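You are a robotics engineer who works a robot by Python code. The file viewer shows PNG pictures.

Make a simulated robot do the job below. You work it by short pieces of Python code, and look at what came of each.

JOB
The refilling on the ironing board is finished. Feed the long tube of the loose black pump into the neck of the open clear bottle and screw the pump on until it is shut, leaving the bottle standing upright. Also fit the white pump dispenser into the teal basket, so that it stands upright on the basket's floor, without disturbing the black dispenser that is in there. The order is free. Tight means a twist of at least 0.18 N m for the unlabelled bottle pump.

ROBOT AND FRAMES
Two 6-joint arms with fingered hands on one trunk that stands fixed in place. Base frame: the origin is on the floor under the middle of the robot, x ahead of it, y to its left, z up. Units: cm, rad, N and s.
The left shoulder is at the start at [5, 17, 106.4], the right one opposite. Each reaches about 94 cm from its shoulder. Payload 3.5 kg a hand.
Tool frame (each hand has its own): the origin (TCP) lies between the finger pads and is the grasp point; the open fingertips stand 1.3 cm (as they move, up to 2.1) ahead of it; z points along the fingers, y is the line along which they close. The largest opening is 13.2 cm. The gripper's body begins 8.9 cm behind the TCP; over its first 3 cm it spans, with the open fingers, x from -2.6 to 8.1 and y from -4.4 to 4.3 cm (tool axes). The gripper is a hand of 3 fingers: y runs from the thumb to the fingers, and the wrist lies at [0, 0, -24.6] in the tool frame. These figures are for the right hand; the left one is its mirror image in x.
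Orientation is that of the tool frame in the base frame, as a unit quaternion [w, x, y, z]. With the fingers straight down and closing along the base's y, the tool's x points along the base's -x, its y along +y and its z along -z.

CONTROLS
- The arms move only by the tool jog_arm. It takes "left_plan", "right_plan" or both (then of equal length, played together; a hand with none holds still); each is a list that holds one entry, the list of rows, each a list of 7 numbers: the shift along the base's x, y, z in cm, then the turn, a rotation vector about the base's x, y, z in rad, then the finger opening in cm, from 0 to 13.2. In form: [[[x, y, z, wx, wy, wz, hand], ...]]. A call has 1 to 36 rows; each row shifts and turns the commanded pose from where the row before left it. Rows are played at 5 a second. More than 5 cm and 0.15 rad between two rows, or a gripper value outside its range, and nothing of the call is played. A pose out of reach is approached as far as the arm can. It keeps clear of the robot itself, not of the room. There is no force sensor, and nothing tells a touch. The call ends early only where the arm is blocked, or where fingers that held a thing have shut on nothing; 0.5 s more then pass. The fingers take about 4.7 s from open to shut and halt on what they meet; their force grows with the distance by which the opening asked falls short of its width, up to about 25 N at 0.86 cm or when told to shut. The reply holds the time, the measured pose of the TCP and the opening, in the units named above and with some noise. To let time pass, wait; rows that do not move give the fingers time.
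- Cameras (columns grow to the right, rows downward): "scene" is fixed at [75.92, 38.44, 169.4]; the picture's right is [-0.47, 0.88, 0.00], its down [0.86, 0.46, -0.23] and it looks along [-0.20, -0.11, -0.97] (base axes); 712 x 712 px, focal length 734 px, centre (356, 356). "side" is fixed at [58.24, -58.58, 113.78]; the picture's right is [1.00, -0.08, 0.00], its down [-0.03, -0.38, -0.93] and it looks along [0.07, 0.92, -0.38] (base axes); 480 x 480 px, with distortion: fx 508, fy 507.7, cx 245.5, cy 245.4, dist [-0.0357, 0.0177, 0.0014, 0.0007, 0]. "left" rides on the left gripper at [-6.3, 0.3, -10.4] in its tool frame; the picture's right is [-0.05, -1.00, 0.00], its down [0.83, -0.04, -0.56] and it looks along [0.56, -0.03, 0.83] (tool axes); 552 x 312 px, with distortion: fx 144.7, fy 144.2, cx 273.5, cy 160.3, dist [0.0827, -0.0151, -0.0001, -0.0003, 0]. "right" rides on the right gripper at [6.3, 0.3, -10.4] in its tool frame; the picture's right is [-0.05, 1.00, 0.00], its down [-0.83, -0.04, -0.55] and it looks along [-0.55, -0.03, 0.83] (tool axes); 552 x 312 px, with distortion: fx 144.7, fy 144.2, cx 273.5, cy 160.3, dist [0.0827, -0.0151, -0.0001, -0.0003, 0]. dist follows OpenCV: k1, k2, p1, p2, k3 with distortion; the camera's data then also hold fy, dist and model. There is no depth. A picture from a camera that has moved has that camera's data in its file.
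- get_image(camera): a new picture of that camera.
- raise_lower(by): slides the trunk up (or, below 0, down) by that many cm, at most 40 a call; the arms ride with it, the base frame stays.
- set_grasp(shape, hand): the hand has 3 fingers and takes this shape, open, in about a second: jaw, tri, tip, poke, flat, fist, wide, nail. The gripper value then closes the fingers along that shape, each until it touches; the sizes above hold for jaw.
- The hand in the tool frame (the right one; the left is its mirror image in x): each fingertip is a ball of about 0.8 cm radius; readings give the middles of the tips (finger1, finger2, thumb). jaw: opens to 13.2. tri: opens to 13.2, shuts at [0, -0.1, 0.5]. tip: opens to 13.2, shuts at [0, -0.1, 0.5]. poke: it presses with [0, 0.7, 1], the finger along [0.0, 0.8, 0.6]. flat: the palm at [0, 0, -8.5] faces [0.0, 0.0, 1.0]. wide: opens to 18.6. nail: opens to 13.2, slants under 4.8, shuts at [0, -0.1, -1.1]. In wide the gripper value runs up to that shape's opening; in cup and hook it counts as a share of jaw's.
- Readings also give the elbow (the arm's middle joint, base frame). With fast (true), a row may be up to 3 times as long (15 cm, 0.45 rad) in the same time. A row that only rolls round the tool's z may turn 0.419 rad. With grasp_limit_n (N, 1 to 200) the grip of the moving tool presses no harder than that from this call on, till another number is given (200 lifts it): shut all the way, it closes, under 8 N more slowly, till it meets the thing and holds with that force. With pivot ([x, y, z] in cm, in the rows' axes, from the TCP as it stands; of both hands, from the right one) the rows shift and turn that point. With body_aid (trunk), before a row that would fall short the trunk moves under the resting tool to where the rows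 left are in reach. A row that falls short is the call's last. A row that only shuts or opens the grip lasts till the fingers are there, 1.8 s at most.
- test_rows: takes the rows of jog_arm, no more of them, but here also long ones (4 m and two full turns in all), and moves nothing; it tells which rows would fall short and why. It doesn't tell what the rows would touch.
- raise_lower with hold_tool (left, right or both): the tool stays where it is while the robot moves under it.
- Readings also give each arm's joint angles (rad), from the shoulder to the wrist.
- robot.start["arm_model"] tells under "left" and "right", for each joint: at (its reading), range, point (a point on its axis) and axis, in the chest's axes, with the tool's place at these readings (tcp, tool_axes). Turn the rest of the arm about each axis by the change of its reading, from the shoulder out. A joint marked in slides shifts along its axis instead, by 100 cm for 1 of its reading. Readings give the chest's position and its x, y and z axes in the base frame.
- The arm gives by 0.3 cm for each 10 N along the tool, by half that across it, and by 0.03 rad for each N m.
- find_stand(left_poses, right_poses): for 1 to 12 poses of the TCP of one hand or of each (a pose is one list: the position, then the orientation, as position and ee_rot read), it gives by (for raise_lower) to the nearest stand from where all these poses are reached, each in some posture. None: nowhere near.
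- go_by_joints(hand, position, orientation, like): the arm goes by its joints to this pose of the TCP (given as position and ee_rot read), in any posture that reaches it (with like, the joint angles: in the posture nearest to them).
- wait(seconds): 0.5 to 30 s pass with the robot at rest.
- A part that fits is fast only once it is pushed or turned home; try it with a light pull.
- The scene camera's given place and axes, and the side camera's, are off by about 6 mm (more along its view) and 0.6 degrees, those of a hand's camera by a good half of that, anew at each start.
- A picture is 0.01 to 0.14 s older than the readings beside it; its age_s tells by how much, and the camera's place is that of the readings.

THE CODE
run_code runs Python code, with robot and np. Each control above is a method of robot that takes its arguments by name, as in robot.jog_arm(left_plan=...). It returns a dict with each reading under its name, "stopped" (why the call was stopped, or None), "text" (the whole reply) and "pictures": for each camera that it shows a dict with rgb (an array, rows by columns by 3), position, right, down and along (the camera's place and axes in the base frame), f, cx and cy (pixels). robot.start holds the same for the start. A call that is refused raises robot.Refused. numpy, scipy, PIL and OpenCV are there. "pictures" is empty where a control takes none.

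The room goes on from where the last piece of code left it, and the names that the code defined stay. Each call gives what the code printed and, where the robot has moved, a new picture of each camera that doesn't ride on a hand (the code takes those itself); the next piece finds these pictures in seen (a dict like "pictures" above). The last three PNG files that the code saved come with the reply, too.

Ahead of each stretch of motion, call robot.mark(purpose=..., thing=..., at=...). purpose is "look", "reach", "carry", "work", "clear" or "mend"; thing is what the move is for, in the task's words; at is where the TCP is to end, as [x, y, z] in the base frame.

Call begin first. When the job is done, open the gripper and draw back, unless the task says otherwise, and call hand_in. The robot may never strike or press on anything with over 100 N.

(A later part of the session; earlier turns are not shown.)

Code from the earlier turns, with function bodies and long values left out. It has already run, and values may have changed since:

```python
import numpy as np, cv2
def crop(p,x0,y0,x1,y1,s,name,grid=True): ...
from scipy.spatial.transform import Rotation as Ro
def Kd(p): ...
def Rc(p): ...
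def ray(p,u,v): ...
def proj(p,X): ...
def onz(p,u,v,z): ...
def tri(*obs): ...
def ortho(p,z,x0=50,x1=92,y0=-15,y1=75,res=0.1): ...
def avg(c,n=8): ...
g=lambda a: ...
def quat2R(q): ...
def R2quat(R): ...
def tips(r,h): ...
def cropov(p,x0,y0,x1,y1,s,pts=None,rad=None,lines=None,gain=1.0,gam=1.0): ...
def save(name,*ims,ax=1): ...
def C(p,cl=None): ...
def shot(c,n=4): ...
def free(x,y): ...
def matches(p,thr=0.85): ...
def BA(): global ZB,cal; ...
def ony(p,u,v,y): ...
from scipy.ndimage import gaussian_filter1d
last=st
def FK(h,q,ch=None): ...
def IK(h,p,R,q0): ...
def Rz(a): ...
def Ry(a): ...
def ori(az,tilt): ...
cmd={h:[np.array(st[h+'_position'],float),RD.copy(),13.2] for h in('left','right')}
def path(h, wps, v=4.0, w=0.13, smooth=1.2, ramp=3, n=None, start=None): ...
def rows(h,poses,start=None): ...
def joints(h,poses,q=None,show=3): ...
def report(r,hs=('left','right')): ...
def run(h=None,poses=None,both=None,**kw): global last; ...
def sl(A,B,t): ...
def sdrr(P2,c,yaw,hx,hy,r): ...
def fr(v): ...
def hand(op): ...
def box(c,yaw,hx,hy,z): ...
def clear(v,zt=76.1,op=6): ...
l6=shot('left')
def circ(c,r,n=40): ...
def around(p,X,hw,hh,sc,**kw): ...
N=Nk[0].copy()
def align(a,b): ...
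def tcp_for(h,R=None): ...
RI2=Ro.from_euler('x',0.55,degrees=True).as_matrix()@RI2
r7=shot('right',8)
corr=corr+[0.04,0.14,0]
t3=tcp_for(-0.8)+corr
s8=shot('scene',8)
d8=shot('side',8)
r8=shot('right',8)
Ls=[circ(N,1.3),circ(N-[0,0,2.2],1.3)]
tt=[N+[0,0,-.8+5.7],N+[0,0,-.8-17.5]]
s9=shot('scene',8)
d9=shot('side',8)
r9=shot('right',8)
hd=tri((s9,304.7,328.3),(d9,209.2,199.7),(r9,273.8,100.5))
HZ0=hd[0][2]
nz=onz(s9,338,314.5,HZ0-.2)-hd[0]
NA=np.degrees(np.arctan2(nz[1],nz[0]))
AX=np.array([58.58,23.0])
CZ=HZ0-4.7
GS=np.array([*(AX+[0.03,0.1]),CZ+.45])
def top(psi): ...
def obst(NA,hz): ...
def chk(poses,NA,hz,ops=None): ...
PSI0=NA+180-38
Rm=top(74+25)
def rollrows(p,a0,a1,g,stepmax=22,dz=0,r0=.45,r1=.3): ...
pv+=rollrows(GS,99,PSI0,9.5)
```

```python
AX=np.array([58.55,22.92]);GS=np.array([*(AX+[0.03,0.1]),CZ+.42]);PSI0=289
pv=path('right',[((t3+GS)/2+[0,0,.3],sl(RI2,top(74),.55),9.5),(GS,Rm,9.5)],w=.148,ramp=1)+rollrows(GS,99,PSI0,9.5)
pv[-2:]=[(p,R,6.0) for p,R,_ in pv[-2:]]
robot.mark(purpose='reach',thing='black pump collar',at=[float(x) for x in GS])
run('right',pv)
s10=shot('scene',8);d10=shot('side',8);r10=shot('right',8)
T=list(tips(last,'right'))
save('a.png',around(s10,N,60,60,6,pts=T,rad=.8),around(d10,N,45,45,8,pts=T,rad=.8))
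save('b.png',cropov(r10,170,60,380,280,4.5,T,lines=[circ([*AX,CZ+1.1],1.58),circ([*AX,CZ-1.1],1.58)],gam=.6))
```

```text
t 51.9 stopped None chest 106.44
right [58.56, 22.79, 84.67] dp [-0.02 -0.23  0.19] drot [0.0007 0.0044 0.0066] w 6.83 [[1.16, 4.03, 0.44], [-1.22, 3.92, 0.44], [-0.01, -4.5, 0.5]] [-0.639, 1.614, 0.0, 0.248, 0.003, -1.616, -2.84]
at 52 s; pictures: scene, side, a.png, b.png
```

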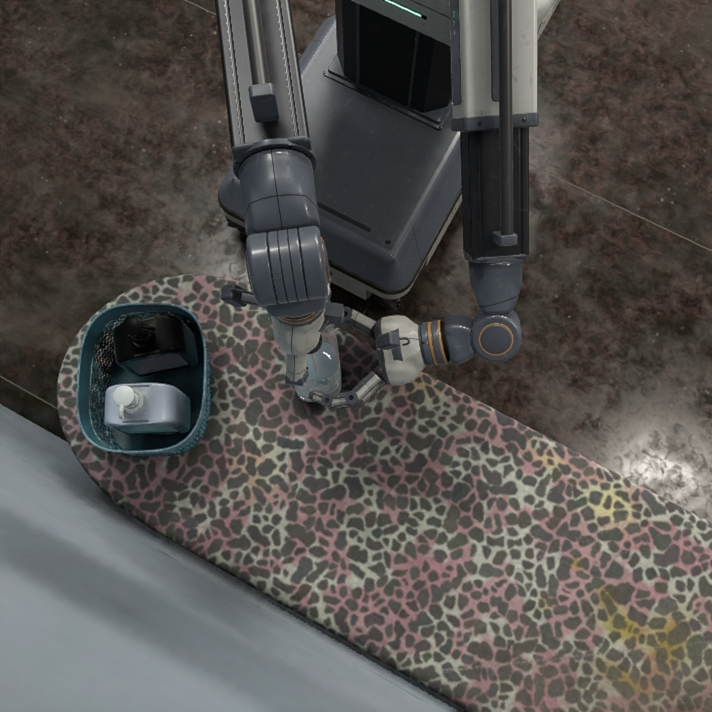

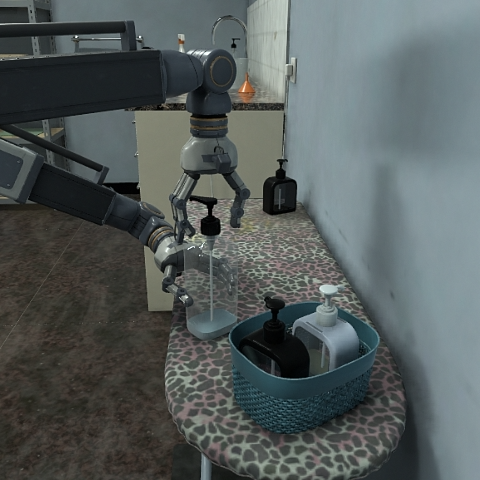

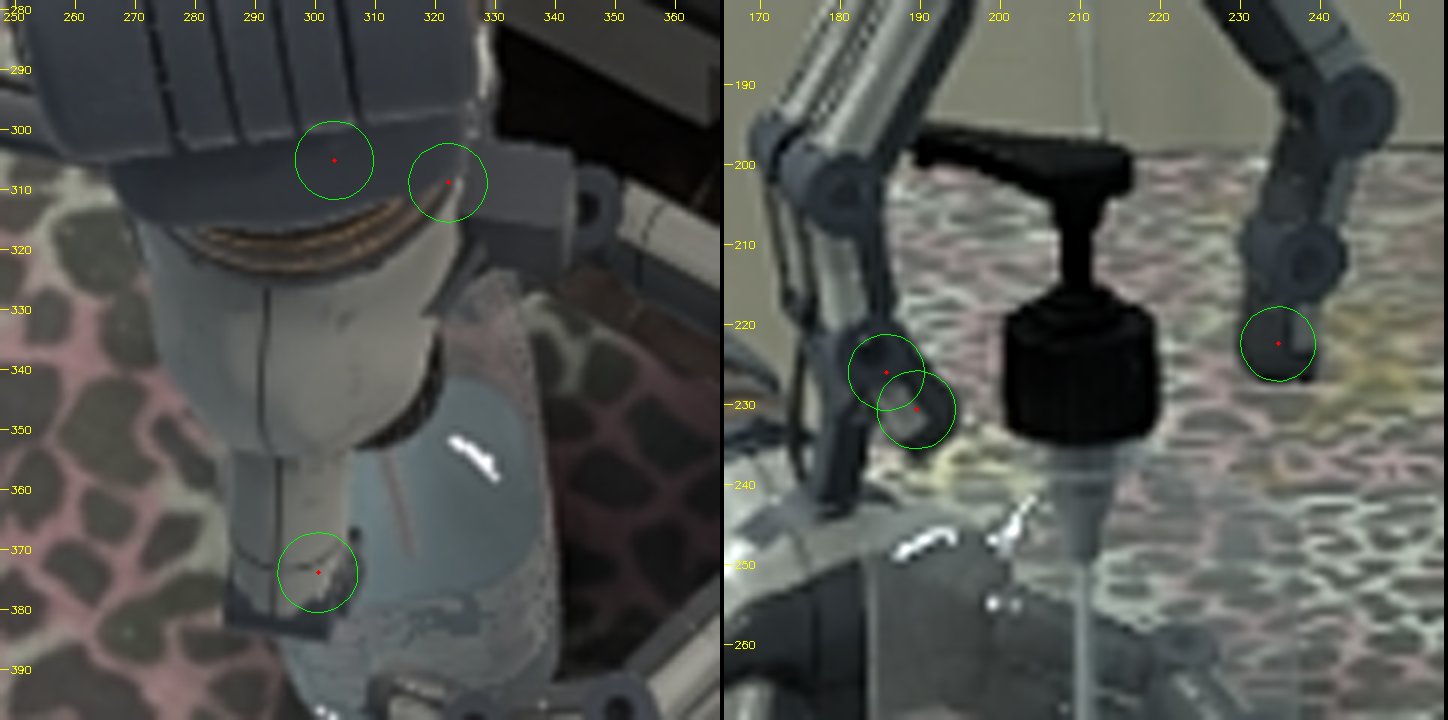

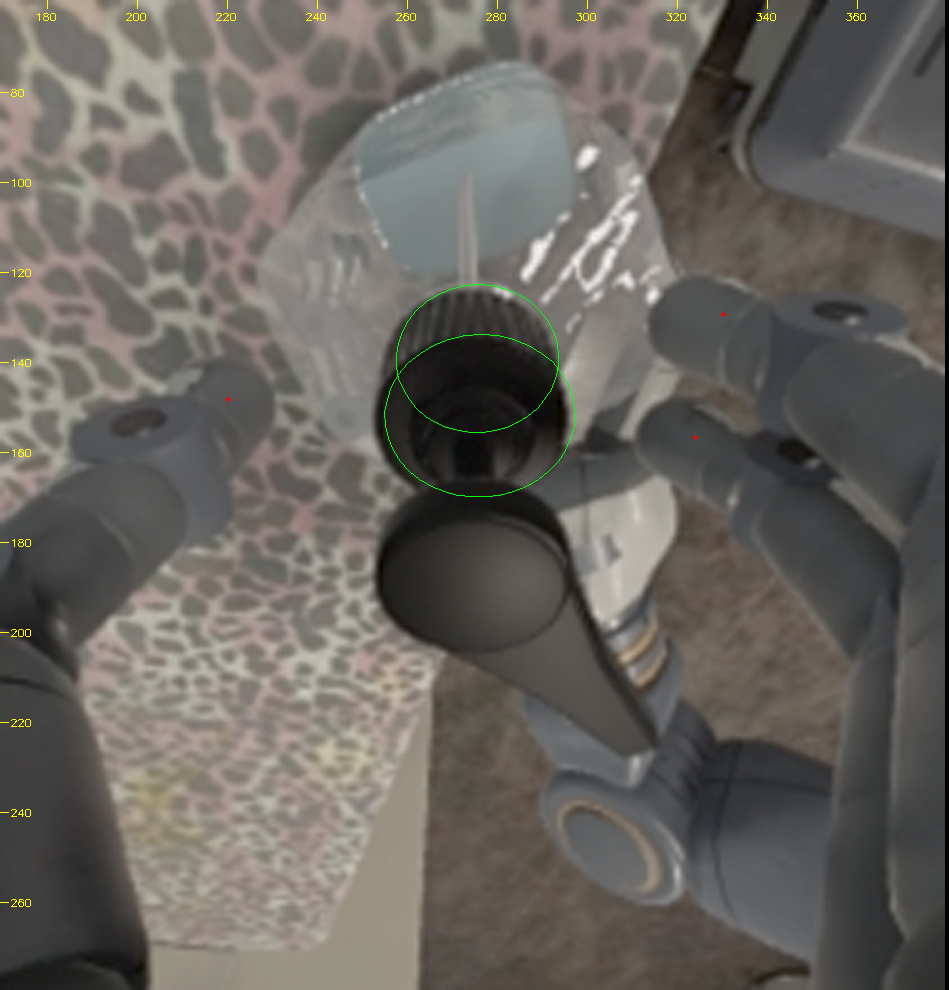

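```python
def pumpz(p):
    # sub-pixel rows of the head's top edge and the collar's bottom edge in the side picture
    G=p['rgb'].astype(float).mean(2)
    col=G[:,208:213].mean(1)
    def edge(a,b,rise):
        s_=col[a:b];lo=s_.min();hi=s_[-2:].mean() if rise else s_[:2].mean();th=lo+30
        i=np.where(s_<th)[0]; i=i[-1] if rise else i[0]-1
        return a+i+(th-s_[i])/(s_[i+1]-s_[i])
    return round(edge(190,207,False),2),round(edge(228,246,True),2)
print('before',pumpz(d10))
G1=GS+[0.03,0.18,-0.15]
robot.mark(purpose='work',thing='black pump collar',at=[float(x) for x in G1-[0,0,.2]])
run('right',[(G1,top(PSI0),4.5),(G1,top(PSI0),0)]+rollrows(G1-[0,0,.06],PSI0,PSI0-130,0,stepmax=17,dz=-.15),grasp_limit_n=16)
d11=shot('side',8);r11=shot('right',8);s11=shot('scene')
print('after',pumpz(d11));report(last,('left',))
save('a.png',around(d10,N,35,45,9),around(d11,N,35,45,9))
save('b.png',cropov(r10,190,60,360,280,4,gam=.6),cropov(r11,190,60,360,280,4,gam=.6))
```

```text
before (np.float64(197.89), np.float64(235.46))
t 56.0 stopped None chest 106.44
right [58.55, 23.18, 84.22] dp [-0.06 -0.02  0.1 ] drot [-0.0082 -0.0005 -0.0016] w 2.42 [[1.17, 2.09, 0.48], [-1.21, 1.9, 0.49], [-0.08, -2.02, 0.37]] [-0.644, 1.609, 0.0, 0.251, -0.005, -1.614, -0.559]
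after (np.float64(196.87), np.float64(236.33))
t 56.0 stopped None chest 106.44
left [58.44, 23.63, 71.37] dp [-0.17  0.06  0.3 ] drot [-0.0036  0.0059 -0.0028] w 7.55 [[-1.23, 4.43, 0.53], [1.24, 4.51, 0.48], [-0.01, -5.07, 0.35]] [0.578, 1.038, 0.0, 0.134, 1.342, -1.405, -0.504]
at 56 s; pictures: scene, side, a.png, b.png
```

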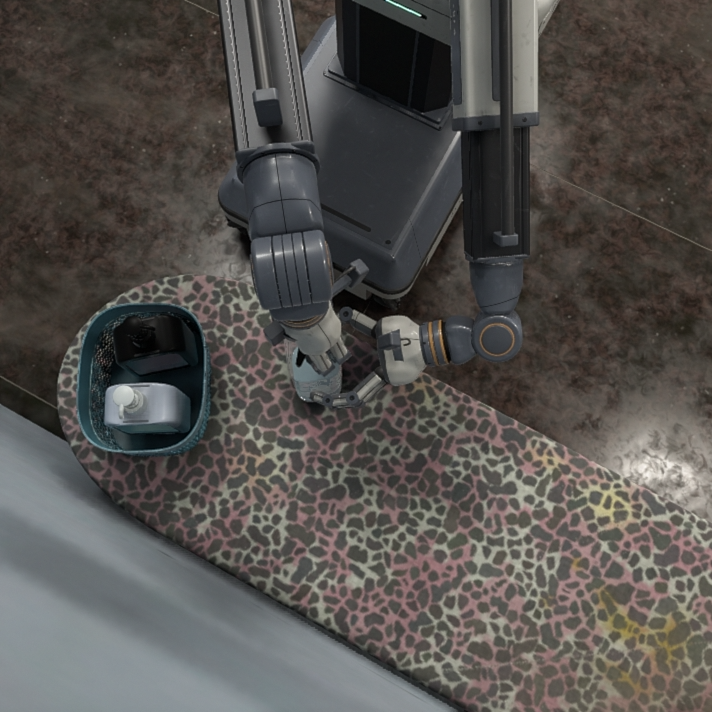

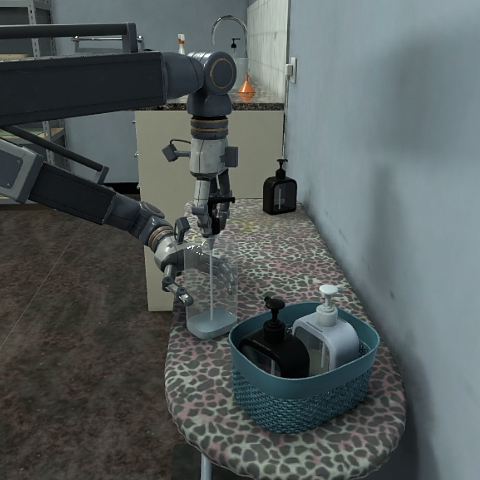

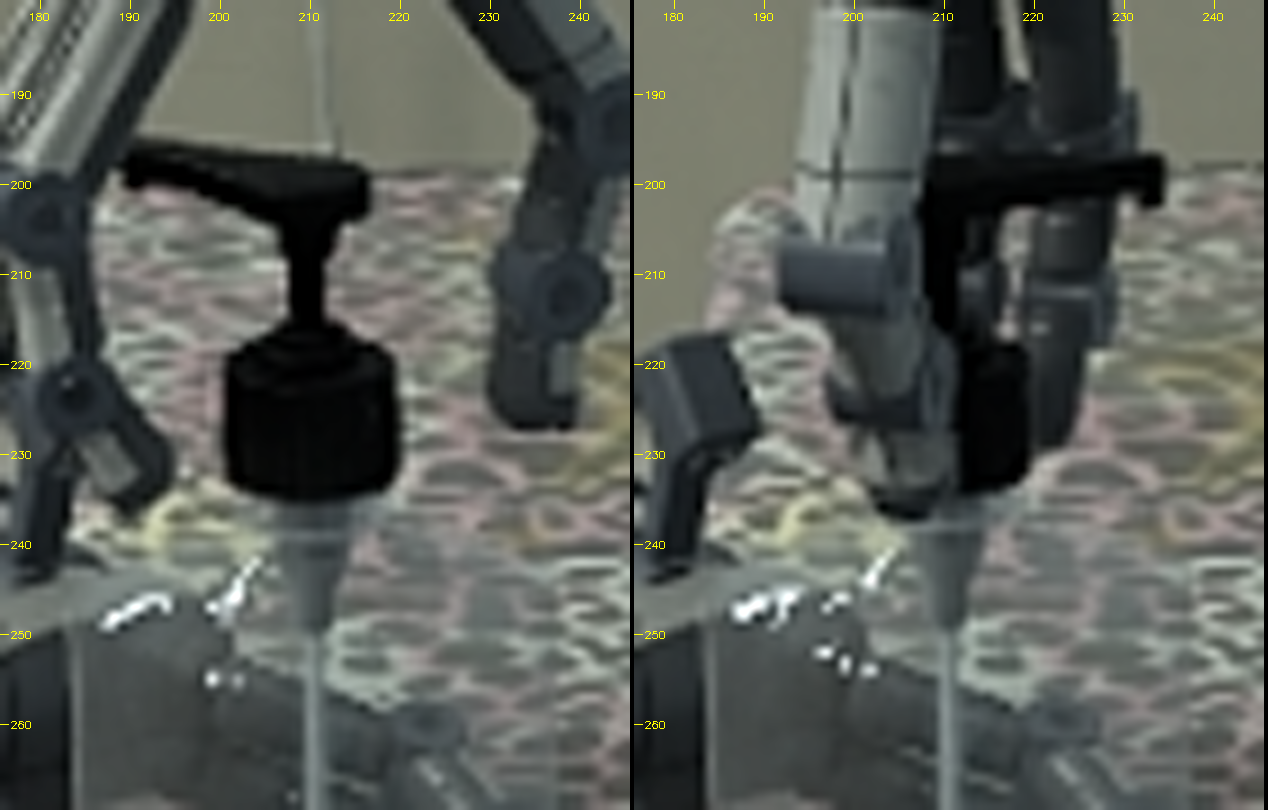

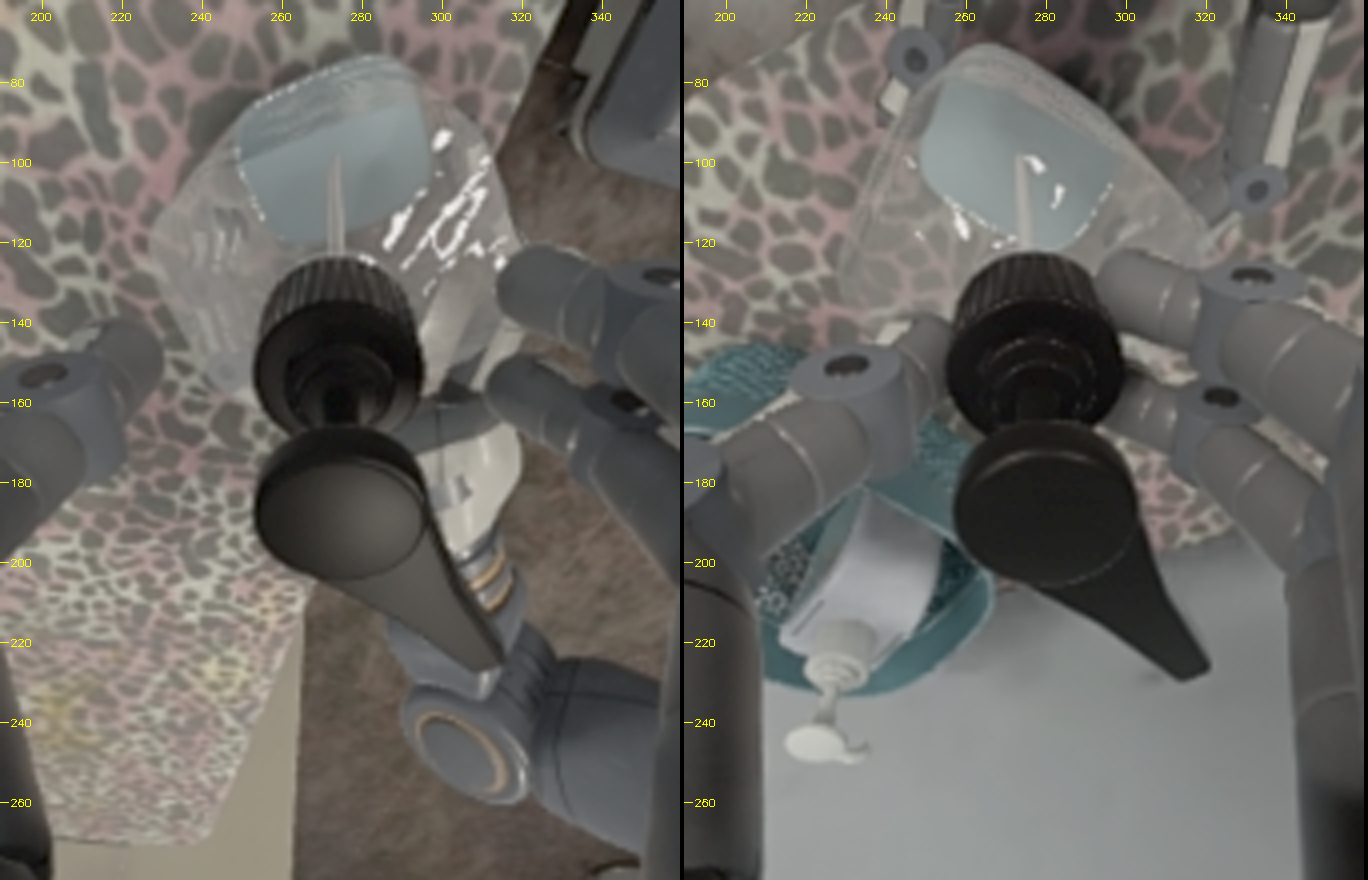

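```python
l11=shot('left',8)
def shift(p,q,x0,y0,x1,y1,m=5,up=8):
    f=lambda a,e:cv2.resize(a['rgb'][y0-e:y1+e,x0-e:x1+e].astype(np.float32).mean(2),None,fx=up,fy=up,interpolation=cv2.INTER_CUBIC)
    r=cv2.matchTemplate(f(q,m),f(p,0),cv2.TM_CCOEFF_NORMED);_,mx,_,l=cv2.minMaxLoc(r);return (l[0]/up-m,l[1]/up-m,round(mx,2))
print('side: shoulder glint',shift(d10,d11,185,244,197,253),'liquid',shift(d10,d11,186,325,232,342),'cone end',shift(d10,d11,207,245,214,254),'left cam',shift(d10,d11,176,215,191,232))
print('left cam liquid',shift(l6,l11,228,158,315,225))
for p in(d10,d11):
    print(np.round(p['rgb'][230:244,212:215].astype(float).mean((1,2))))
save('a.png',cropov(d10,170,210,250,350,6),cropov(d11,170,210,250,350,6))
save('b.png',cropov(s10,270,300,360,415,7),cropov(s11,270,300,360,415,7))
save('c.png',cropov(l6,190,0,350,260,3.5),cropov(l11,190,0,350,260,3.5))
print('collar top in base',onz(r10,274.3,151.5,CZ+1.1),onz(r11,277.3,150.8,CZ+1.0))
print('head top in base',onz(r10,274.3,189.5,HZ0),onz(r11,279.5,190,HZ0-.1))
```

```text
side: shoulder glint (-0.75, -0.625, 0.82) liquid (0.0, -0.25, 0.99) cone end (-0.125, -0.25, 0.99) left cam (-0.125, 1.5, 0.56)
left cam liquid (0.125, -0.625, 0.98)
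[ 6.  8.  8.  8.  5. 27. 65. 66. 70. 93. 73. 67. 79. 79.]
[ 5.  5.  5.  4. 12. 54. 67. 81. 91. 67. 69. 77. 80. 79.]
collar top in base [58.72 22.81 85.16] [58.25 23.38 85.06]
head top in base [58.67 23.12 88.76] [58.6  23.28 88.66]
at 56 s; pictures: a.png, b.png, c.png
```

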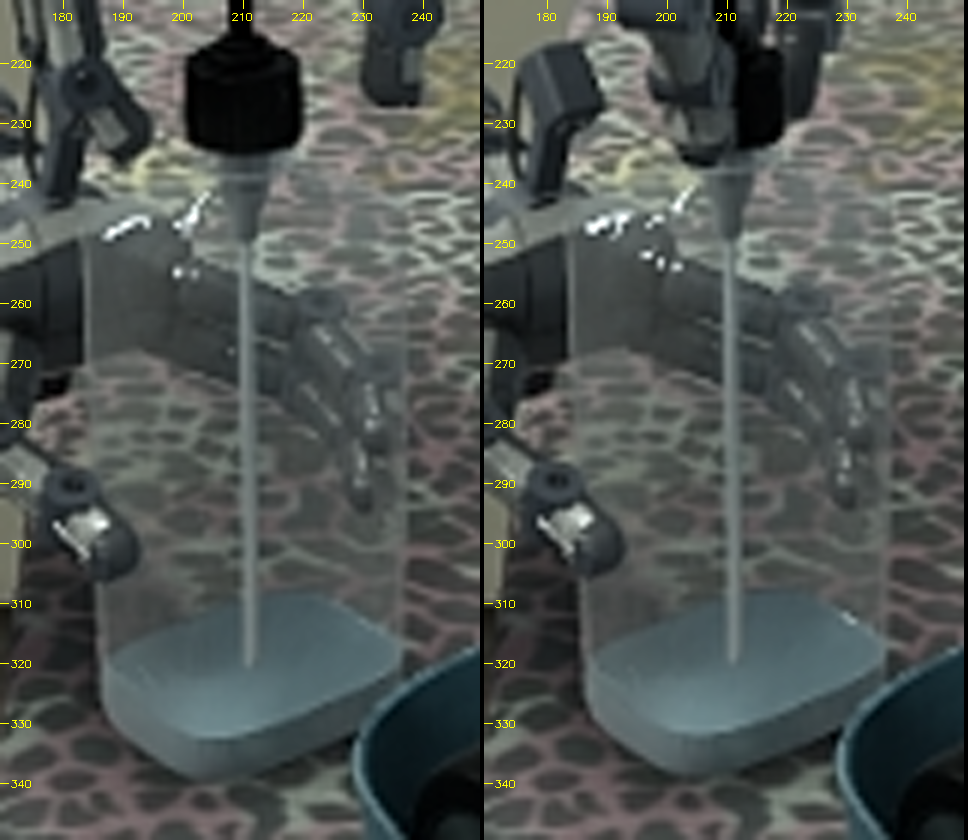

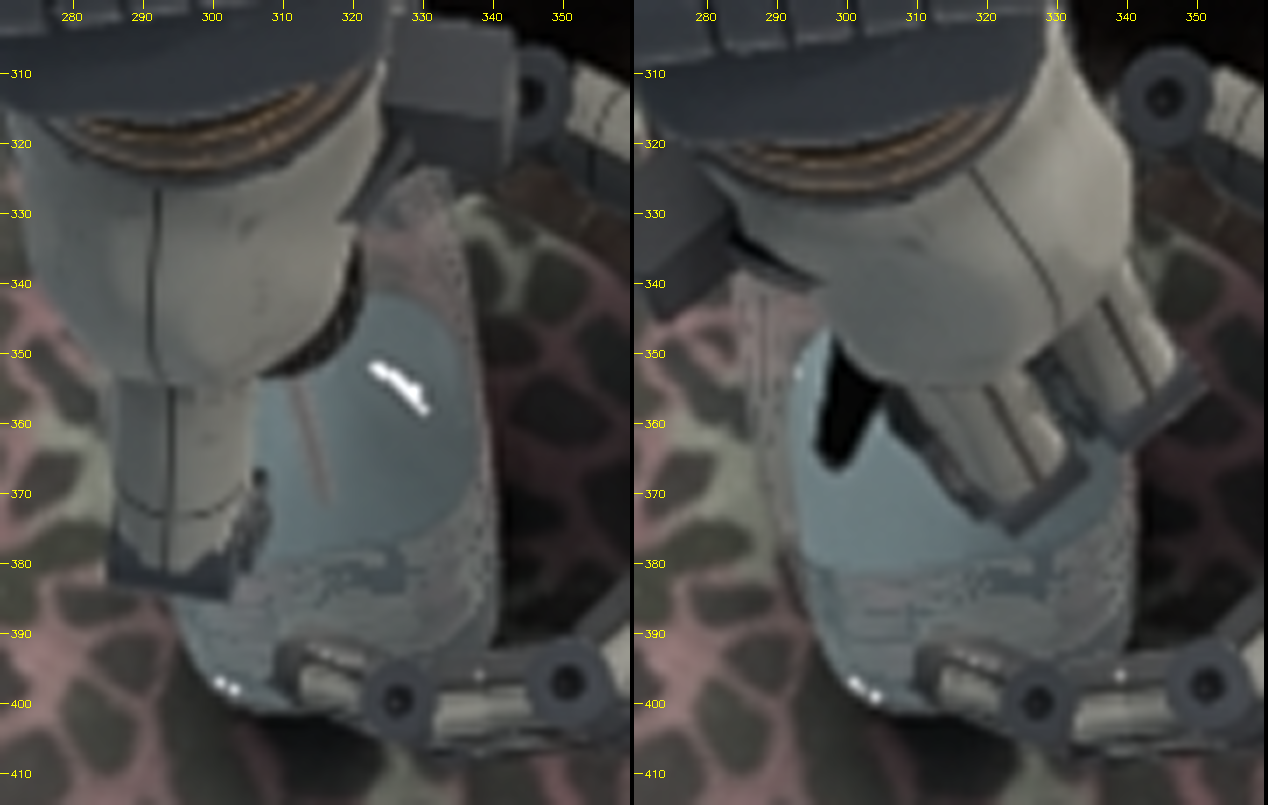

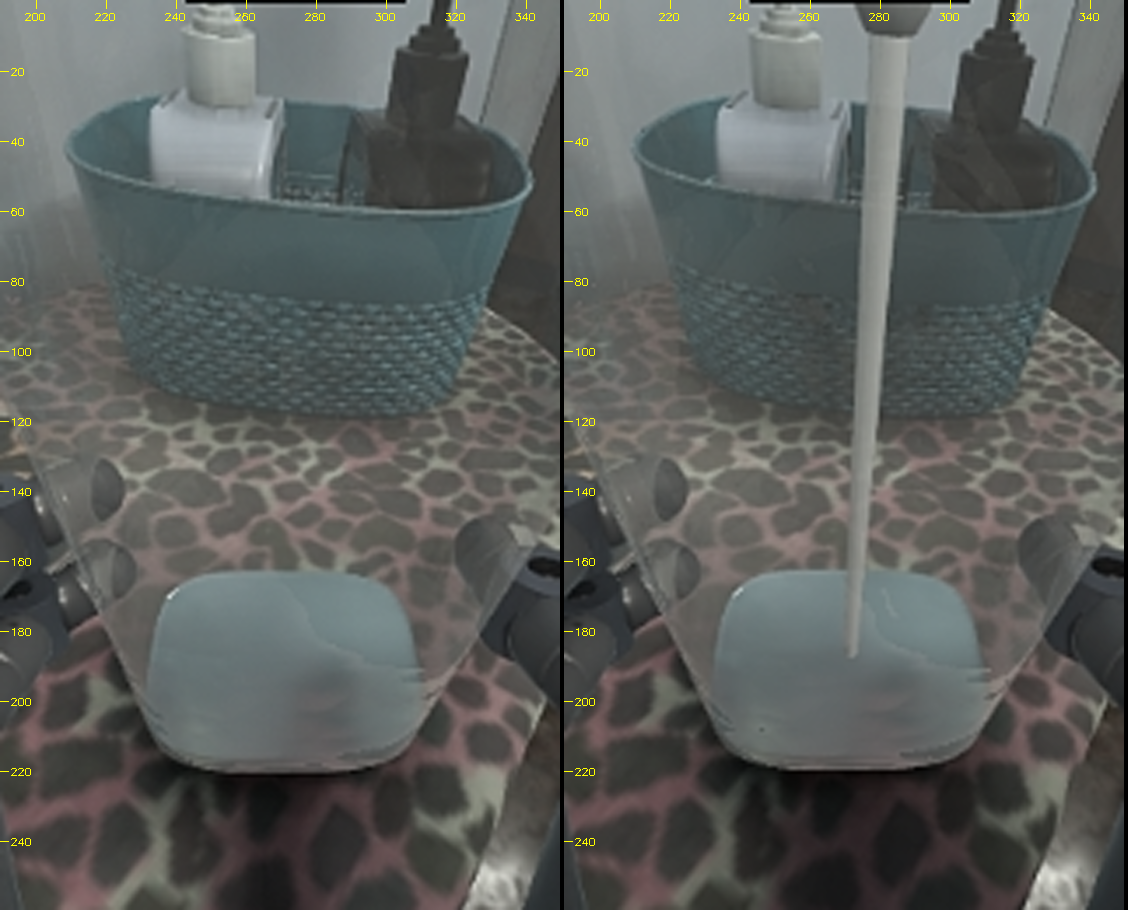

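```python
AXC=np.array([58.61,23.05]);OFF=np.array([0.05,0.2,0])
def screw(z,a0,a1,g,dz,stepmax=17,**kw):
    return [(p-R@OFF,R,gg) for p,R,gg in rollrows(np.array([*AXC,z]),a0,a1,g,stepmax=stepmax,dz=dz,**kw)]
ps=screw(cmd['right'][0][2],159,-36,0,-.16)
ps[0]=((ps[0][0]+cmd['right'][0])/2,ps[0][1],0)
robot.mark(purpose='work',thing='black pump collar',at=[float(x) for x in ps[-1][0]])
run('right',ps)
d12=shot('side',8);r12=shot('right',8);l12=shot('left',8)
report(last,('left',))
for p in(d10,d11,d12): print(np.round(p['rgb'][230:244,209:215].astype(float).mean((1,2))))
save('a.png',around(d10,N,35,45,9),around(d12,N,35,45,9))
save('b.png',cropov(r11,190,60,360,280,4,gam=.6),cropov(r12,190,60,360,280,4,gam=.6))
save('c.png',cropov(l11,230,0,320,230,4),cropov(l12,230,0,320,230,4))
```

```text
t 59.3 stopped None chest 106.44
right [58.71, 23.14, 84.09] dp [ 0.02 -0.1   0.13] drot [-0.0026  0.005  -0.    ] w 2.4 [[1.17, 2.09, 0.48], [-1.21, 1.9, 0.49], [-0.08, -2.02, 0.37]] [-0.641, 1.606, 0.0, 0.251, 0.002, -1.611, 2.84]
t 59.3 stopped None chest 106.44
left [58.56, 23.51, 71.43] dp [-0.05 -0.06  0.36] drot [ 0.0001  0.0009 -0.0037] w 7.55 [[-1.23, 4.43, 0.53], [1.24, 4.51, 0.48], [-0.01, -5.07, 0.35]] [0.574, 1.038, 0.0, 0.133, 1.344, -1.403, -0.508]
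[ 7.  8.  9.  9.  6. 22. 61. 65. 67. 96. 75. 66. 78. 80.]
[36. 35. 33. 27. 24. 48. 63. 78. 97. 67. 69. 77. 80. 79.]
[35. 42. 48. 56. 58. 55. 47. 43. 47. 82. 78. 61. 71. 77.]
at 59 s; pictures: scene, side, a.png, b.png, c.png
```

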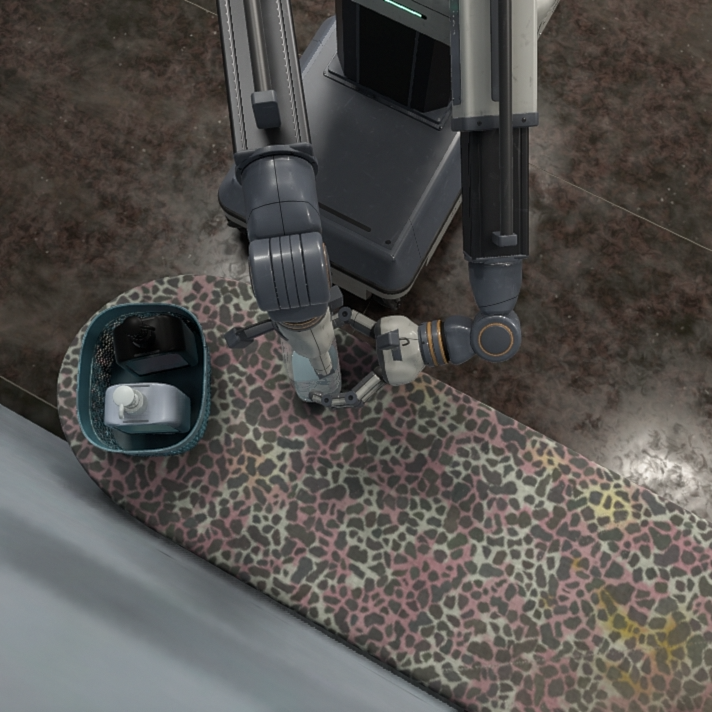

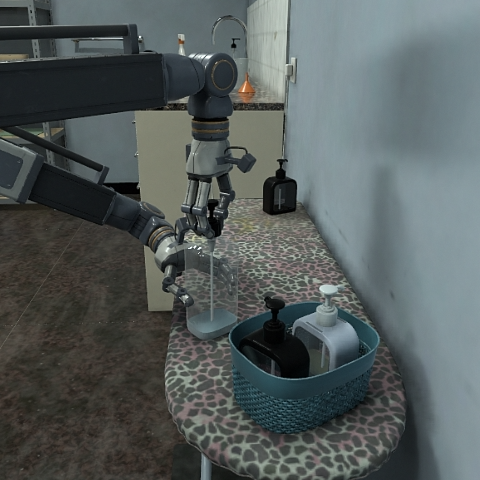

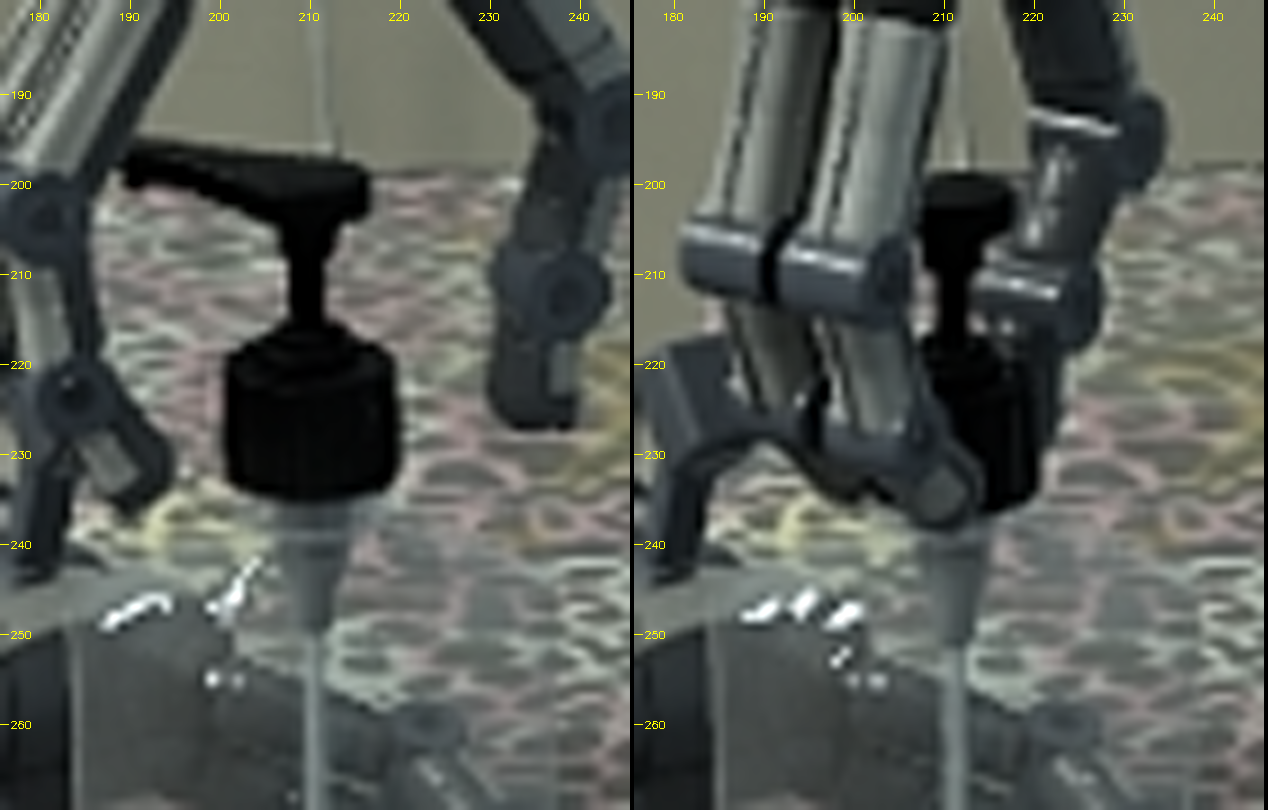

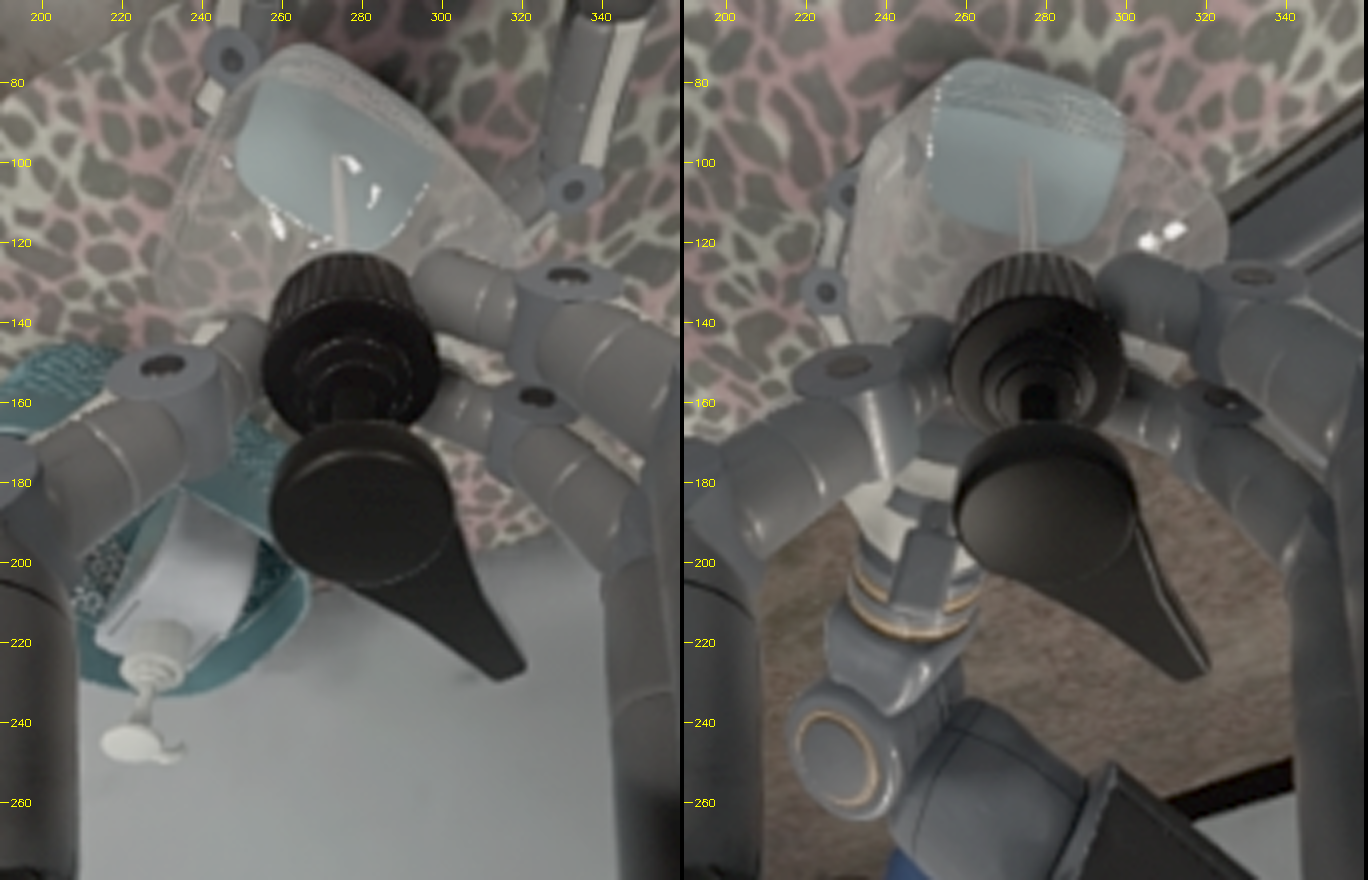

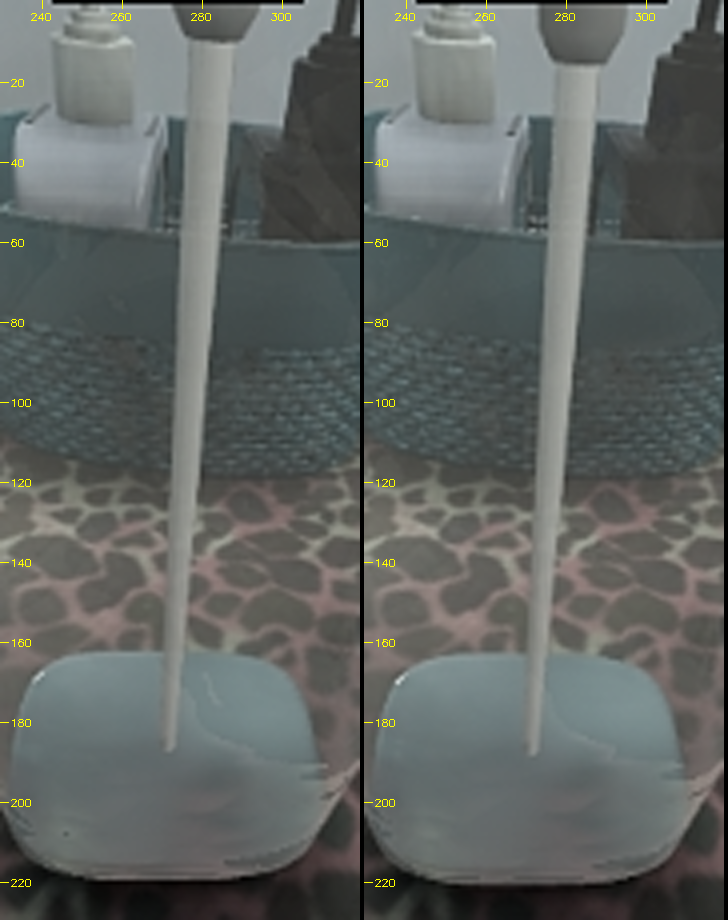

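```python
NA=177; z=83.98+0.1
p0,R0_,_=cmd['right']
back=screw(z,-36,217,9.5,0,stepmax=22)
angs=np.cumsum([Ro.from_rotvec(r[3:6]).magnitude() for r in rows('right',back)])*57.3
back=[(p,R,9.5 if a<185 else 5.0) for (p,R,_),a in zip(back,angs)]
print(angs.round());ops=[];o=6
for _,_,gg in back: o+=np.clip(gg-o,-.6,.5);ops.append(o)
c=chk(back,NA,HZ0-.3,ops);print(c.T);assert c.min()>.5
robot.mark(purpose='reach',thing='black pump collar',at=[float(x) for x in back[-1][0]])
run('right',[(p0,R0_,6.0)]+back)
d13=shot('side',8);r13=shot('right',8);l13=shot('left',8)
for p in(d10,d13): print(np.round(p['rgb'][230:244,207:211].astype(float).mean((1,2))))
save('a.png',around(d10,N,35,45,9),around(d13,N,35,45,9))
save('b.png',cropov(r13,190,60,360,280,4,gam=.6),cropov(l13,230,0,320,230,4))
```

```text
[  9.  25.  45.  66.  87. 108. 129. 150. 171. 191. 212. 233. 247. 253.]
[[2.2  2.73 2.9  3.07 2.12 1.13 0.94 1.65 2.87 3.44 3.36 2.98 2.11 1.58]
 [5.79 4.7  3.32 2.51 2.77 4.07 5.92 7.82 6.46 4.6  3.24 2.84 3.25 3.49]
 [2.03 2.03 2.03 2.17 2.13 2.04 2.1  2.12 2.14 2.05 2.03 2.06 2.1  2.06]]
t 63.8 stopped None chest 106.44
right [58.77, 22.91, 84.17] dp [-0.   -0.01  0.09] drot [ 0.0032 -0.0032  0.0078] w 4.6 [[1.17, 2.98, 0.54], [-1.2, 3.0, 0.49], [0.0, -3.22, 0.41]] [-0.639, 1.607, 0.0, 0.248, 0.0, -1.604, -1.587]
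[  8.   9.   9.   9.   7.  20.  64.  72.  74. 106.  84.  76.  85.  91.]
[  8.  10.  12.  12.  12.  11.   6.  41.  78. 107.  85.  74.  85.  93.]
at 64 s; pictures: scene, side, a.png, b.png
```

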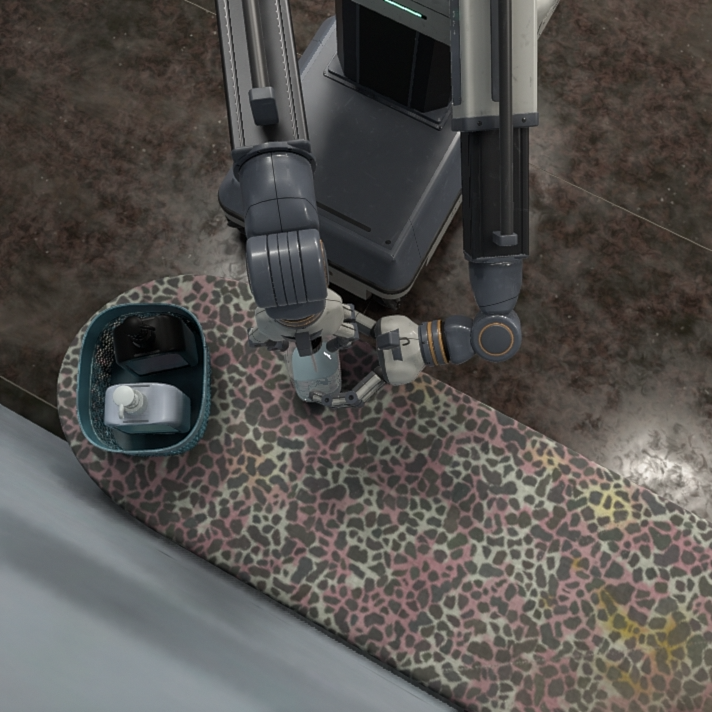

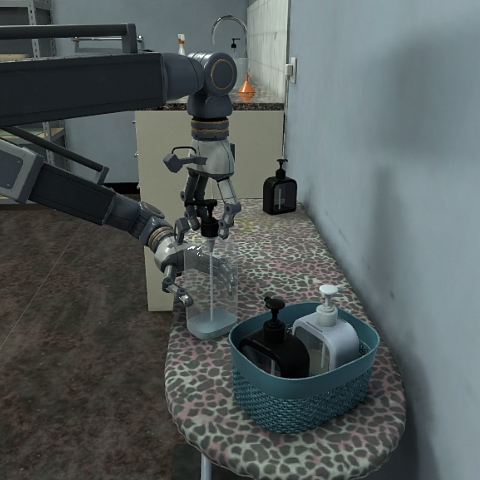

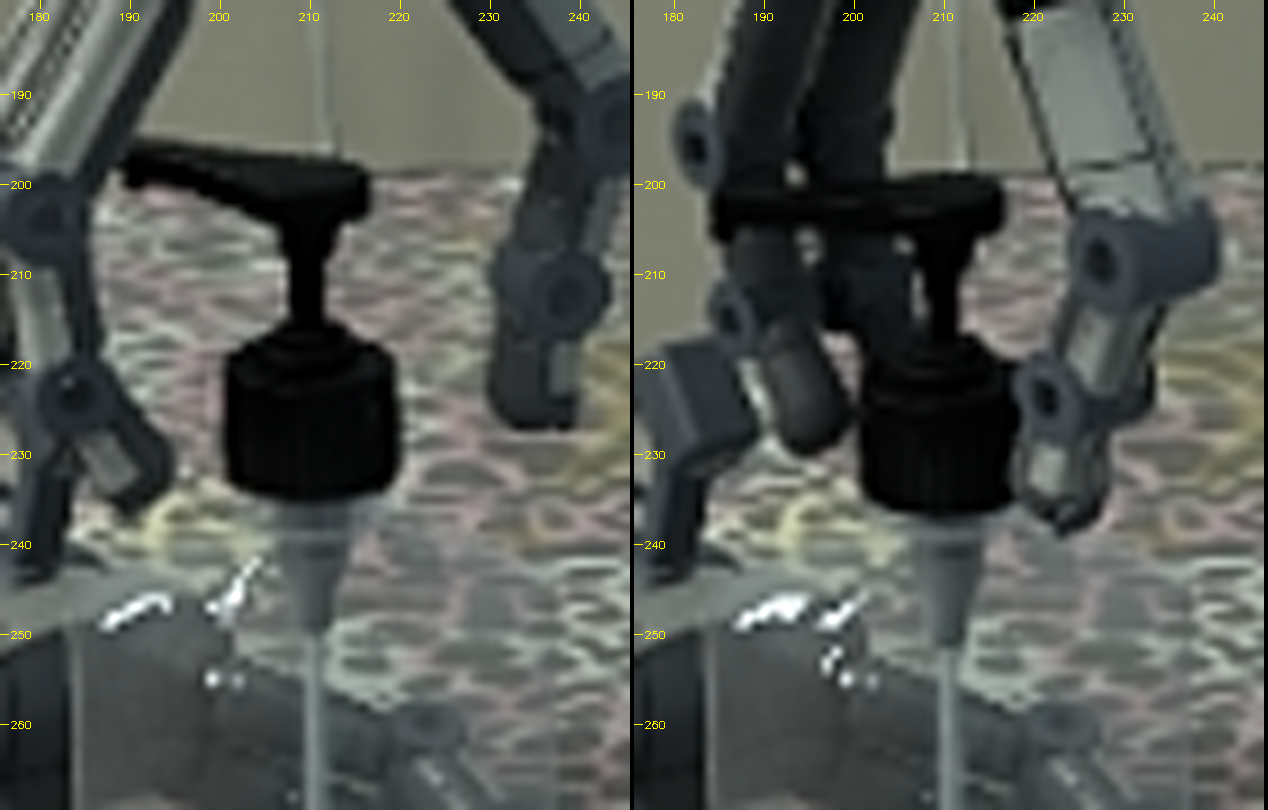

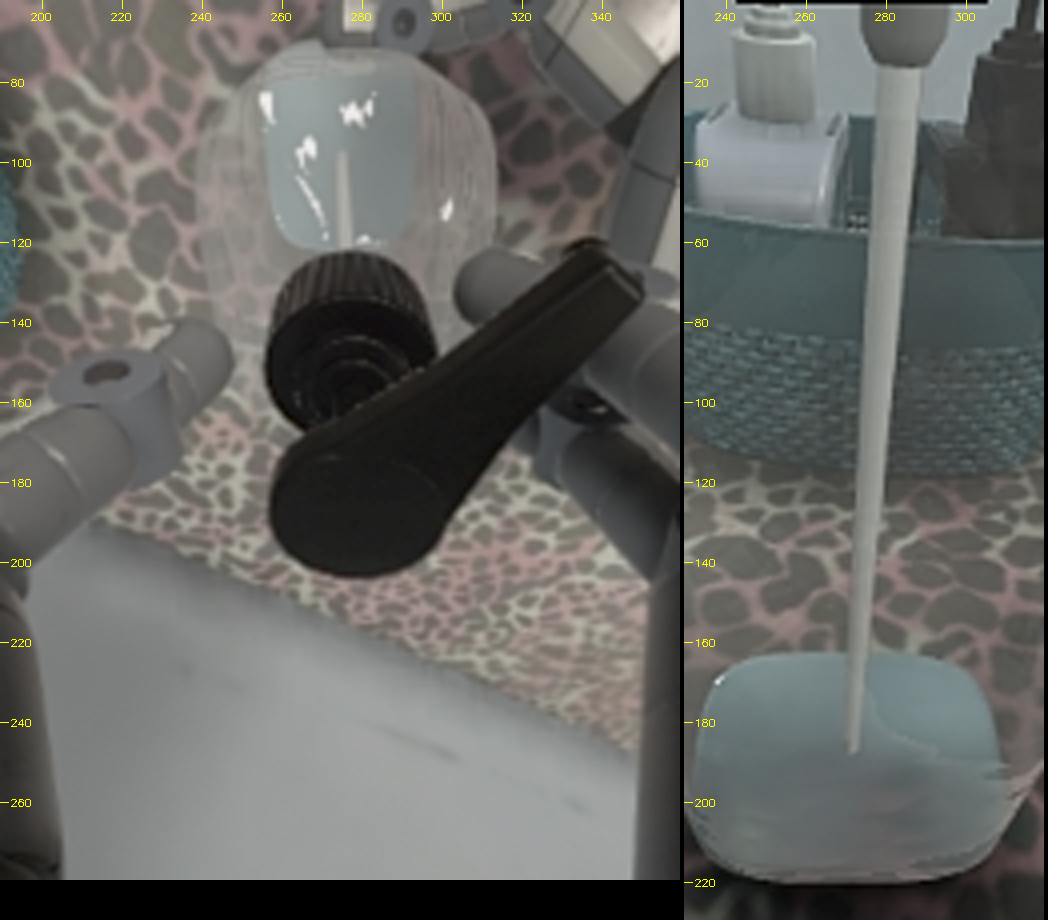

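```python
def nozzle_az(p,hz):
    G=p['rgb'].astype(np.float32).mean(2);A=np.arange(0,360,1.);sc=[]
    c=cmd['right'][0]+cmd['right'][1]@OFF+[-.04,-.1,0]
    for a in A:
        dn=Rz(a);X=np.array([[c[0],c[1],hz-.15]+dn@[r,w,0] for r in np.arange(2.2,3.8,.2) for w in(-.45,-.22,0,.22,.45)])
        uv=proj(p,X).astype(np.float32);sc.append(np.minimum(cv2.remap(G,uv[:,:1],uv[:,1:],cv2.INTER_LINEAR),60).mean())
    sc=gaussian_filter1d(np.array(sc),1.5,mode='wrap');return A[sc.argmin()],round(float(sc.min()),1)
print('check',nozzle_az(r13,HZ0-.3),nozzle_az(r12,HZ0-.3),nozzle_az(r11,HZ0-.12))
psi=217;hz=HZ0-.3;NA=nozzle_az(r13,hz)[0];assert abs(NA-177)<8
robot.mark(purpose='work',thing='black pump collar',at=[float(x) for x in cmd['right'][0]-[0,0,.2]])
first=[(cmd['right'][0],cmd['right'][1],0)];log=[]
for k in range(3):
    run('right',first+screw(cmd['right'][0][2],psi,psi-84,0,-.07,stepmax=15,r0=.6,r1=.5),grasp_limit_n=16);first=[]
    psi-=84;hz-=.07;rr=shot('right');na,q_=nozzle_az(rr,hz);lag=(na-(NA-84)+180)%360-180;NA=na;log.append(rr)
    print('psi',psi,'nozzle',na,q_,'lag',lag);report(last,('left',))
    if abs(lag)>6 or last['stopped']: break
d14=shot('side',8);l14=shot('left',8)
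save('a.png',around(d13,N,35,45,9),around(d14,N,35,45,9))
save('b.png',*[cropov(x,190,60,360,280,3,gam=.6) for x in log])
save('c.png',cropov(l13,190,0,350,240,3.5),cropov(l14,190,0,350,240,3.5))
```

```text
check (np.float64(175.0), 6.3) (np.float64(327.0), 13.3) (np.float64(153.0), 8.0)
t 66.9 stopped None chest 106.44
right [58.51, 22.88, 84.12] dp [0.01 0.   0.11] drot [-0.0026 -0.001  -0.0005] w 2.6 [[1.25, 2.08, 0.43], [-1.13, 1.94, 0.53], [0.04, -2.01, 0.38]] [-0.641, 1.606, 0.0, 0.248, -0.003, -1.607, -0.112]
psi 133 nozzle 262.0 8.2 lag 171.0
t 66.9 stopped None chest 106.44
left [58.53, 23.56, 71.41] dp [-0.08 -0.01  0.34] drot [-0.0024  0.0022 -0.0033] w 7.55 [[-1.23, 4.43, 0.53], [1.24, 4.51, 0.48], [-0.01, -5.07, 0.35]] [0.576, 1.038, 0.0, 0.133, 1.342, -1.403, -0.508]
at 67 s; pictures: scene, side, a.png, b.png, c.png
```

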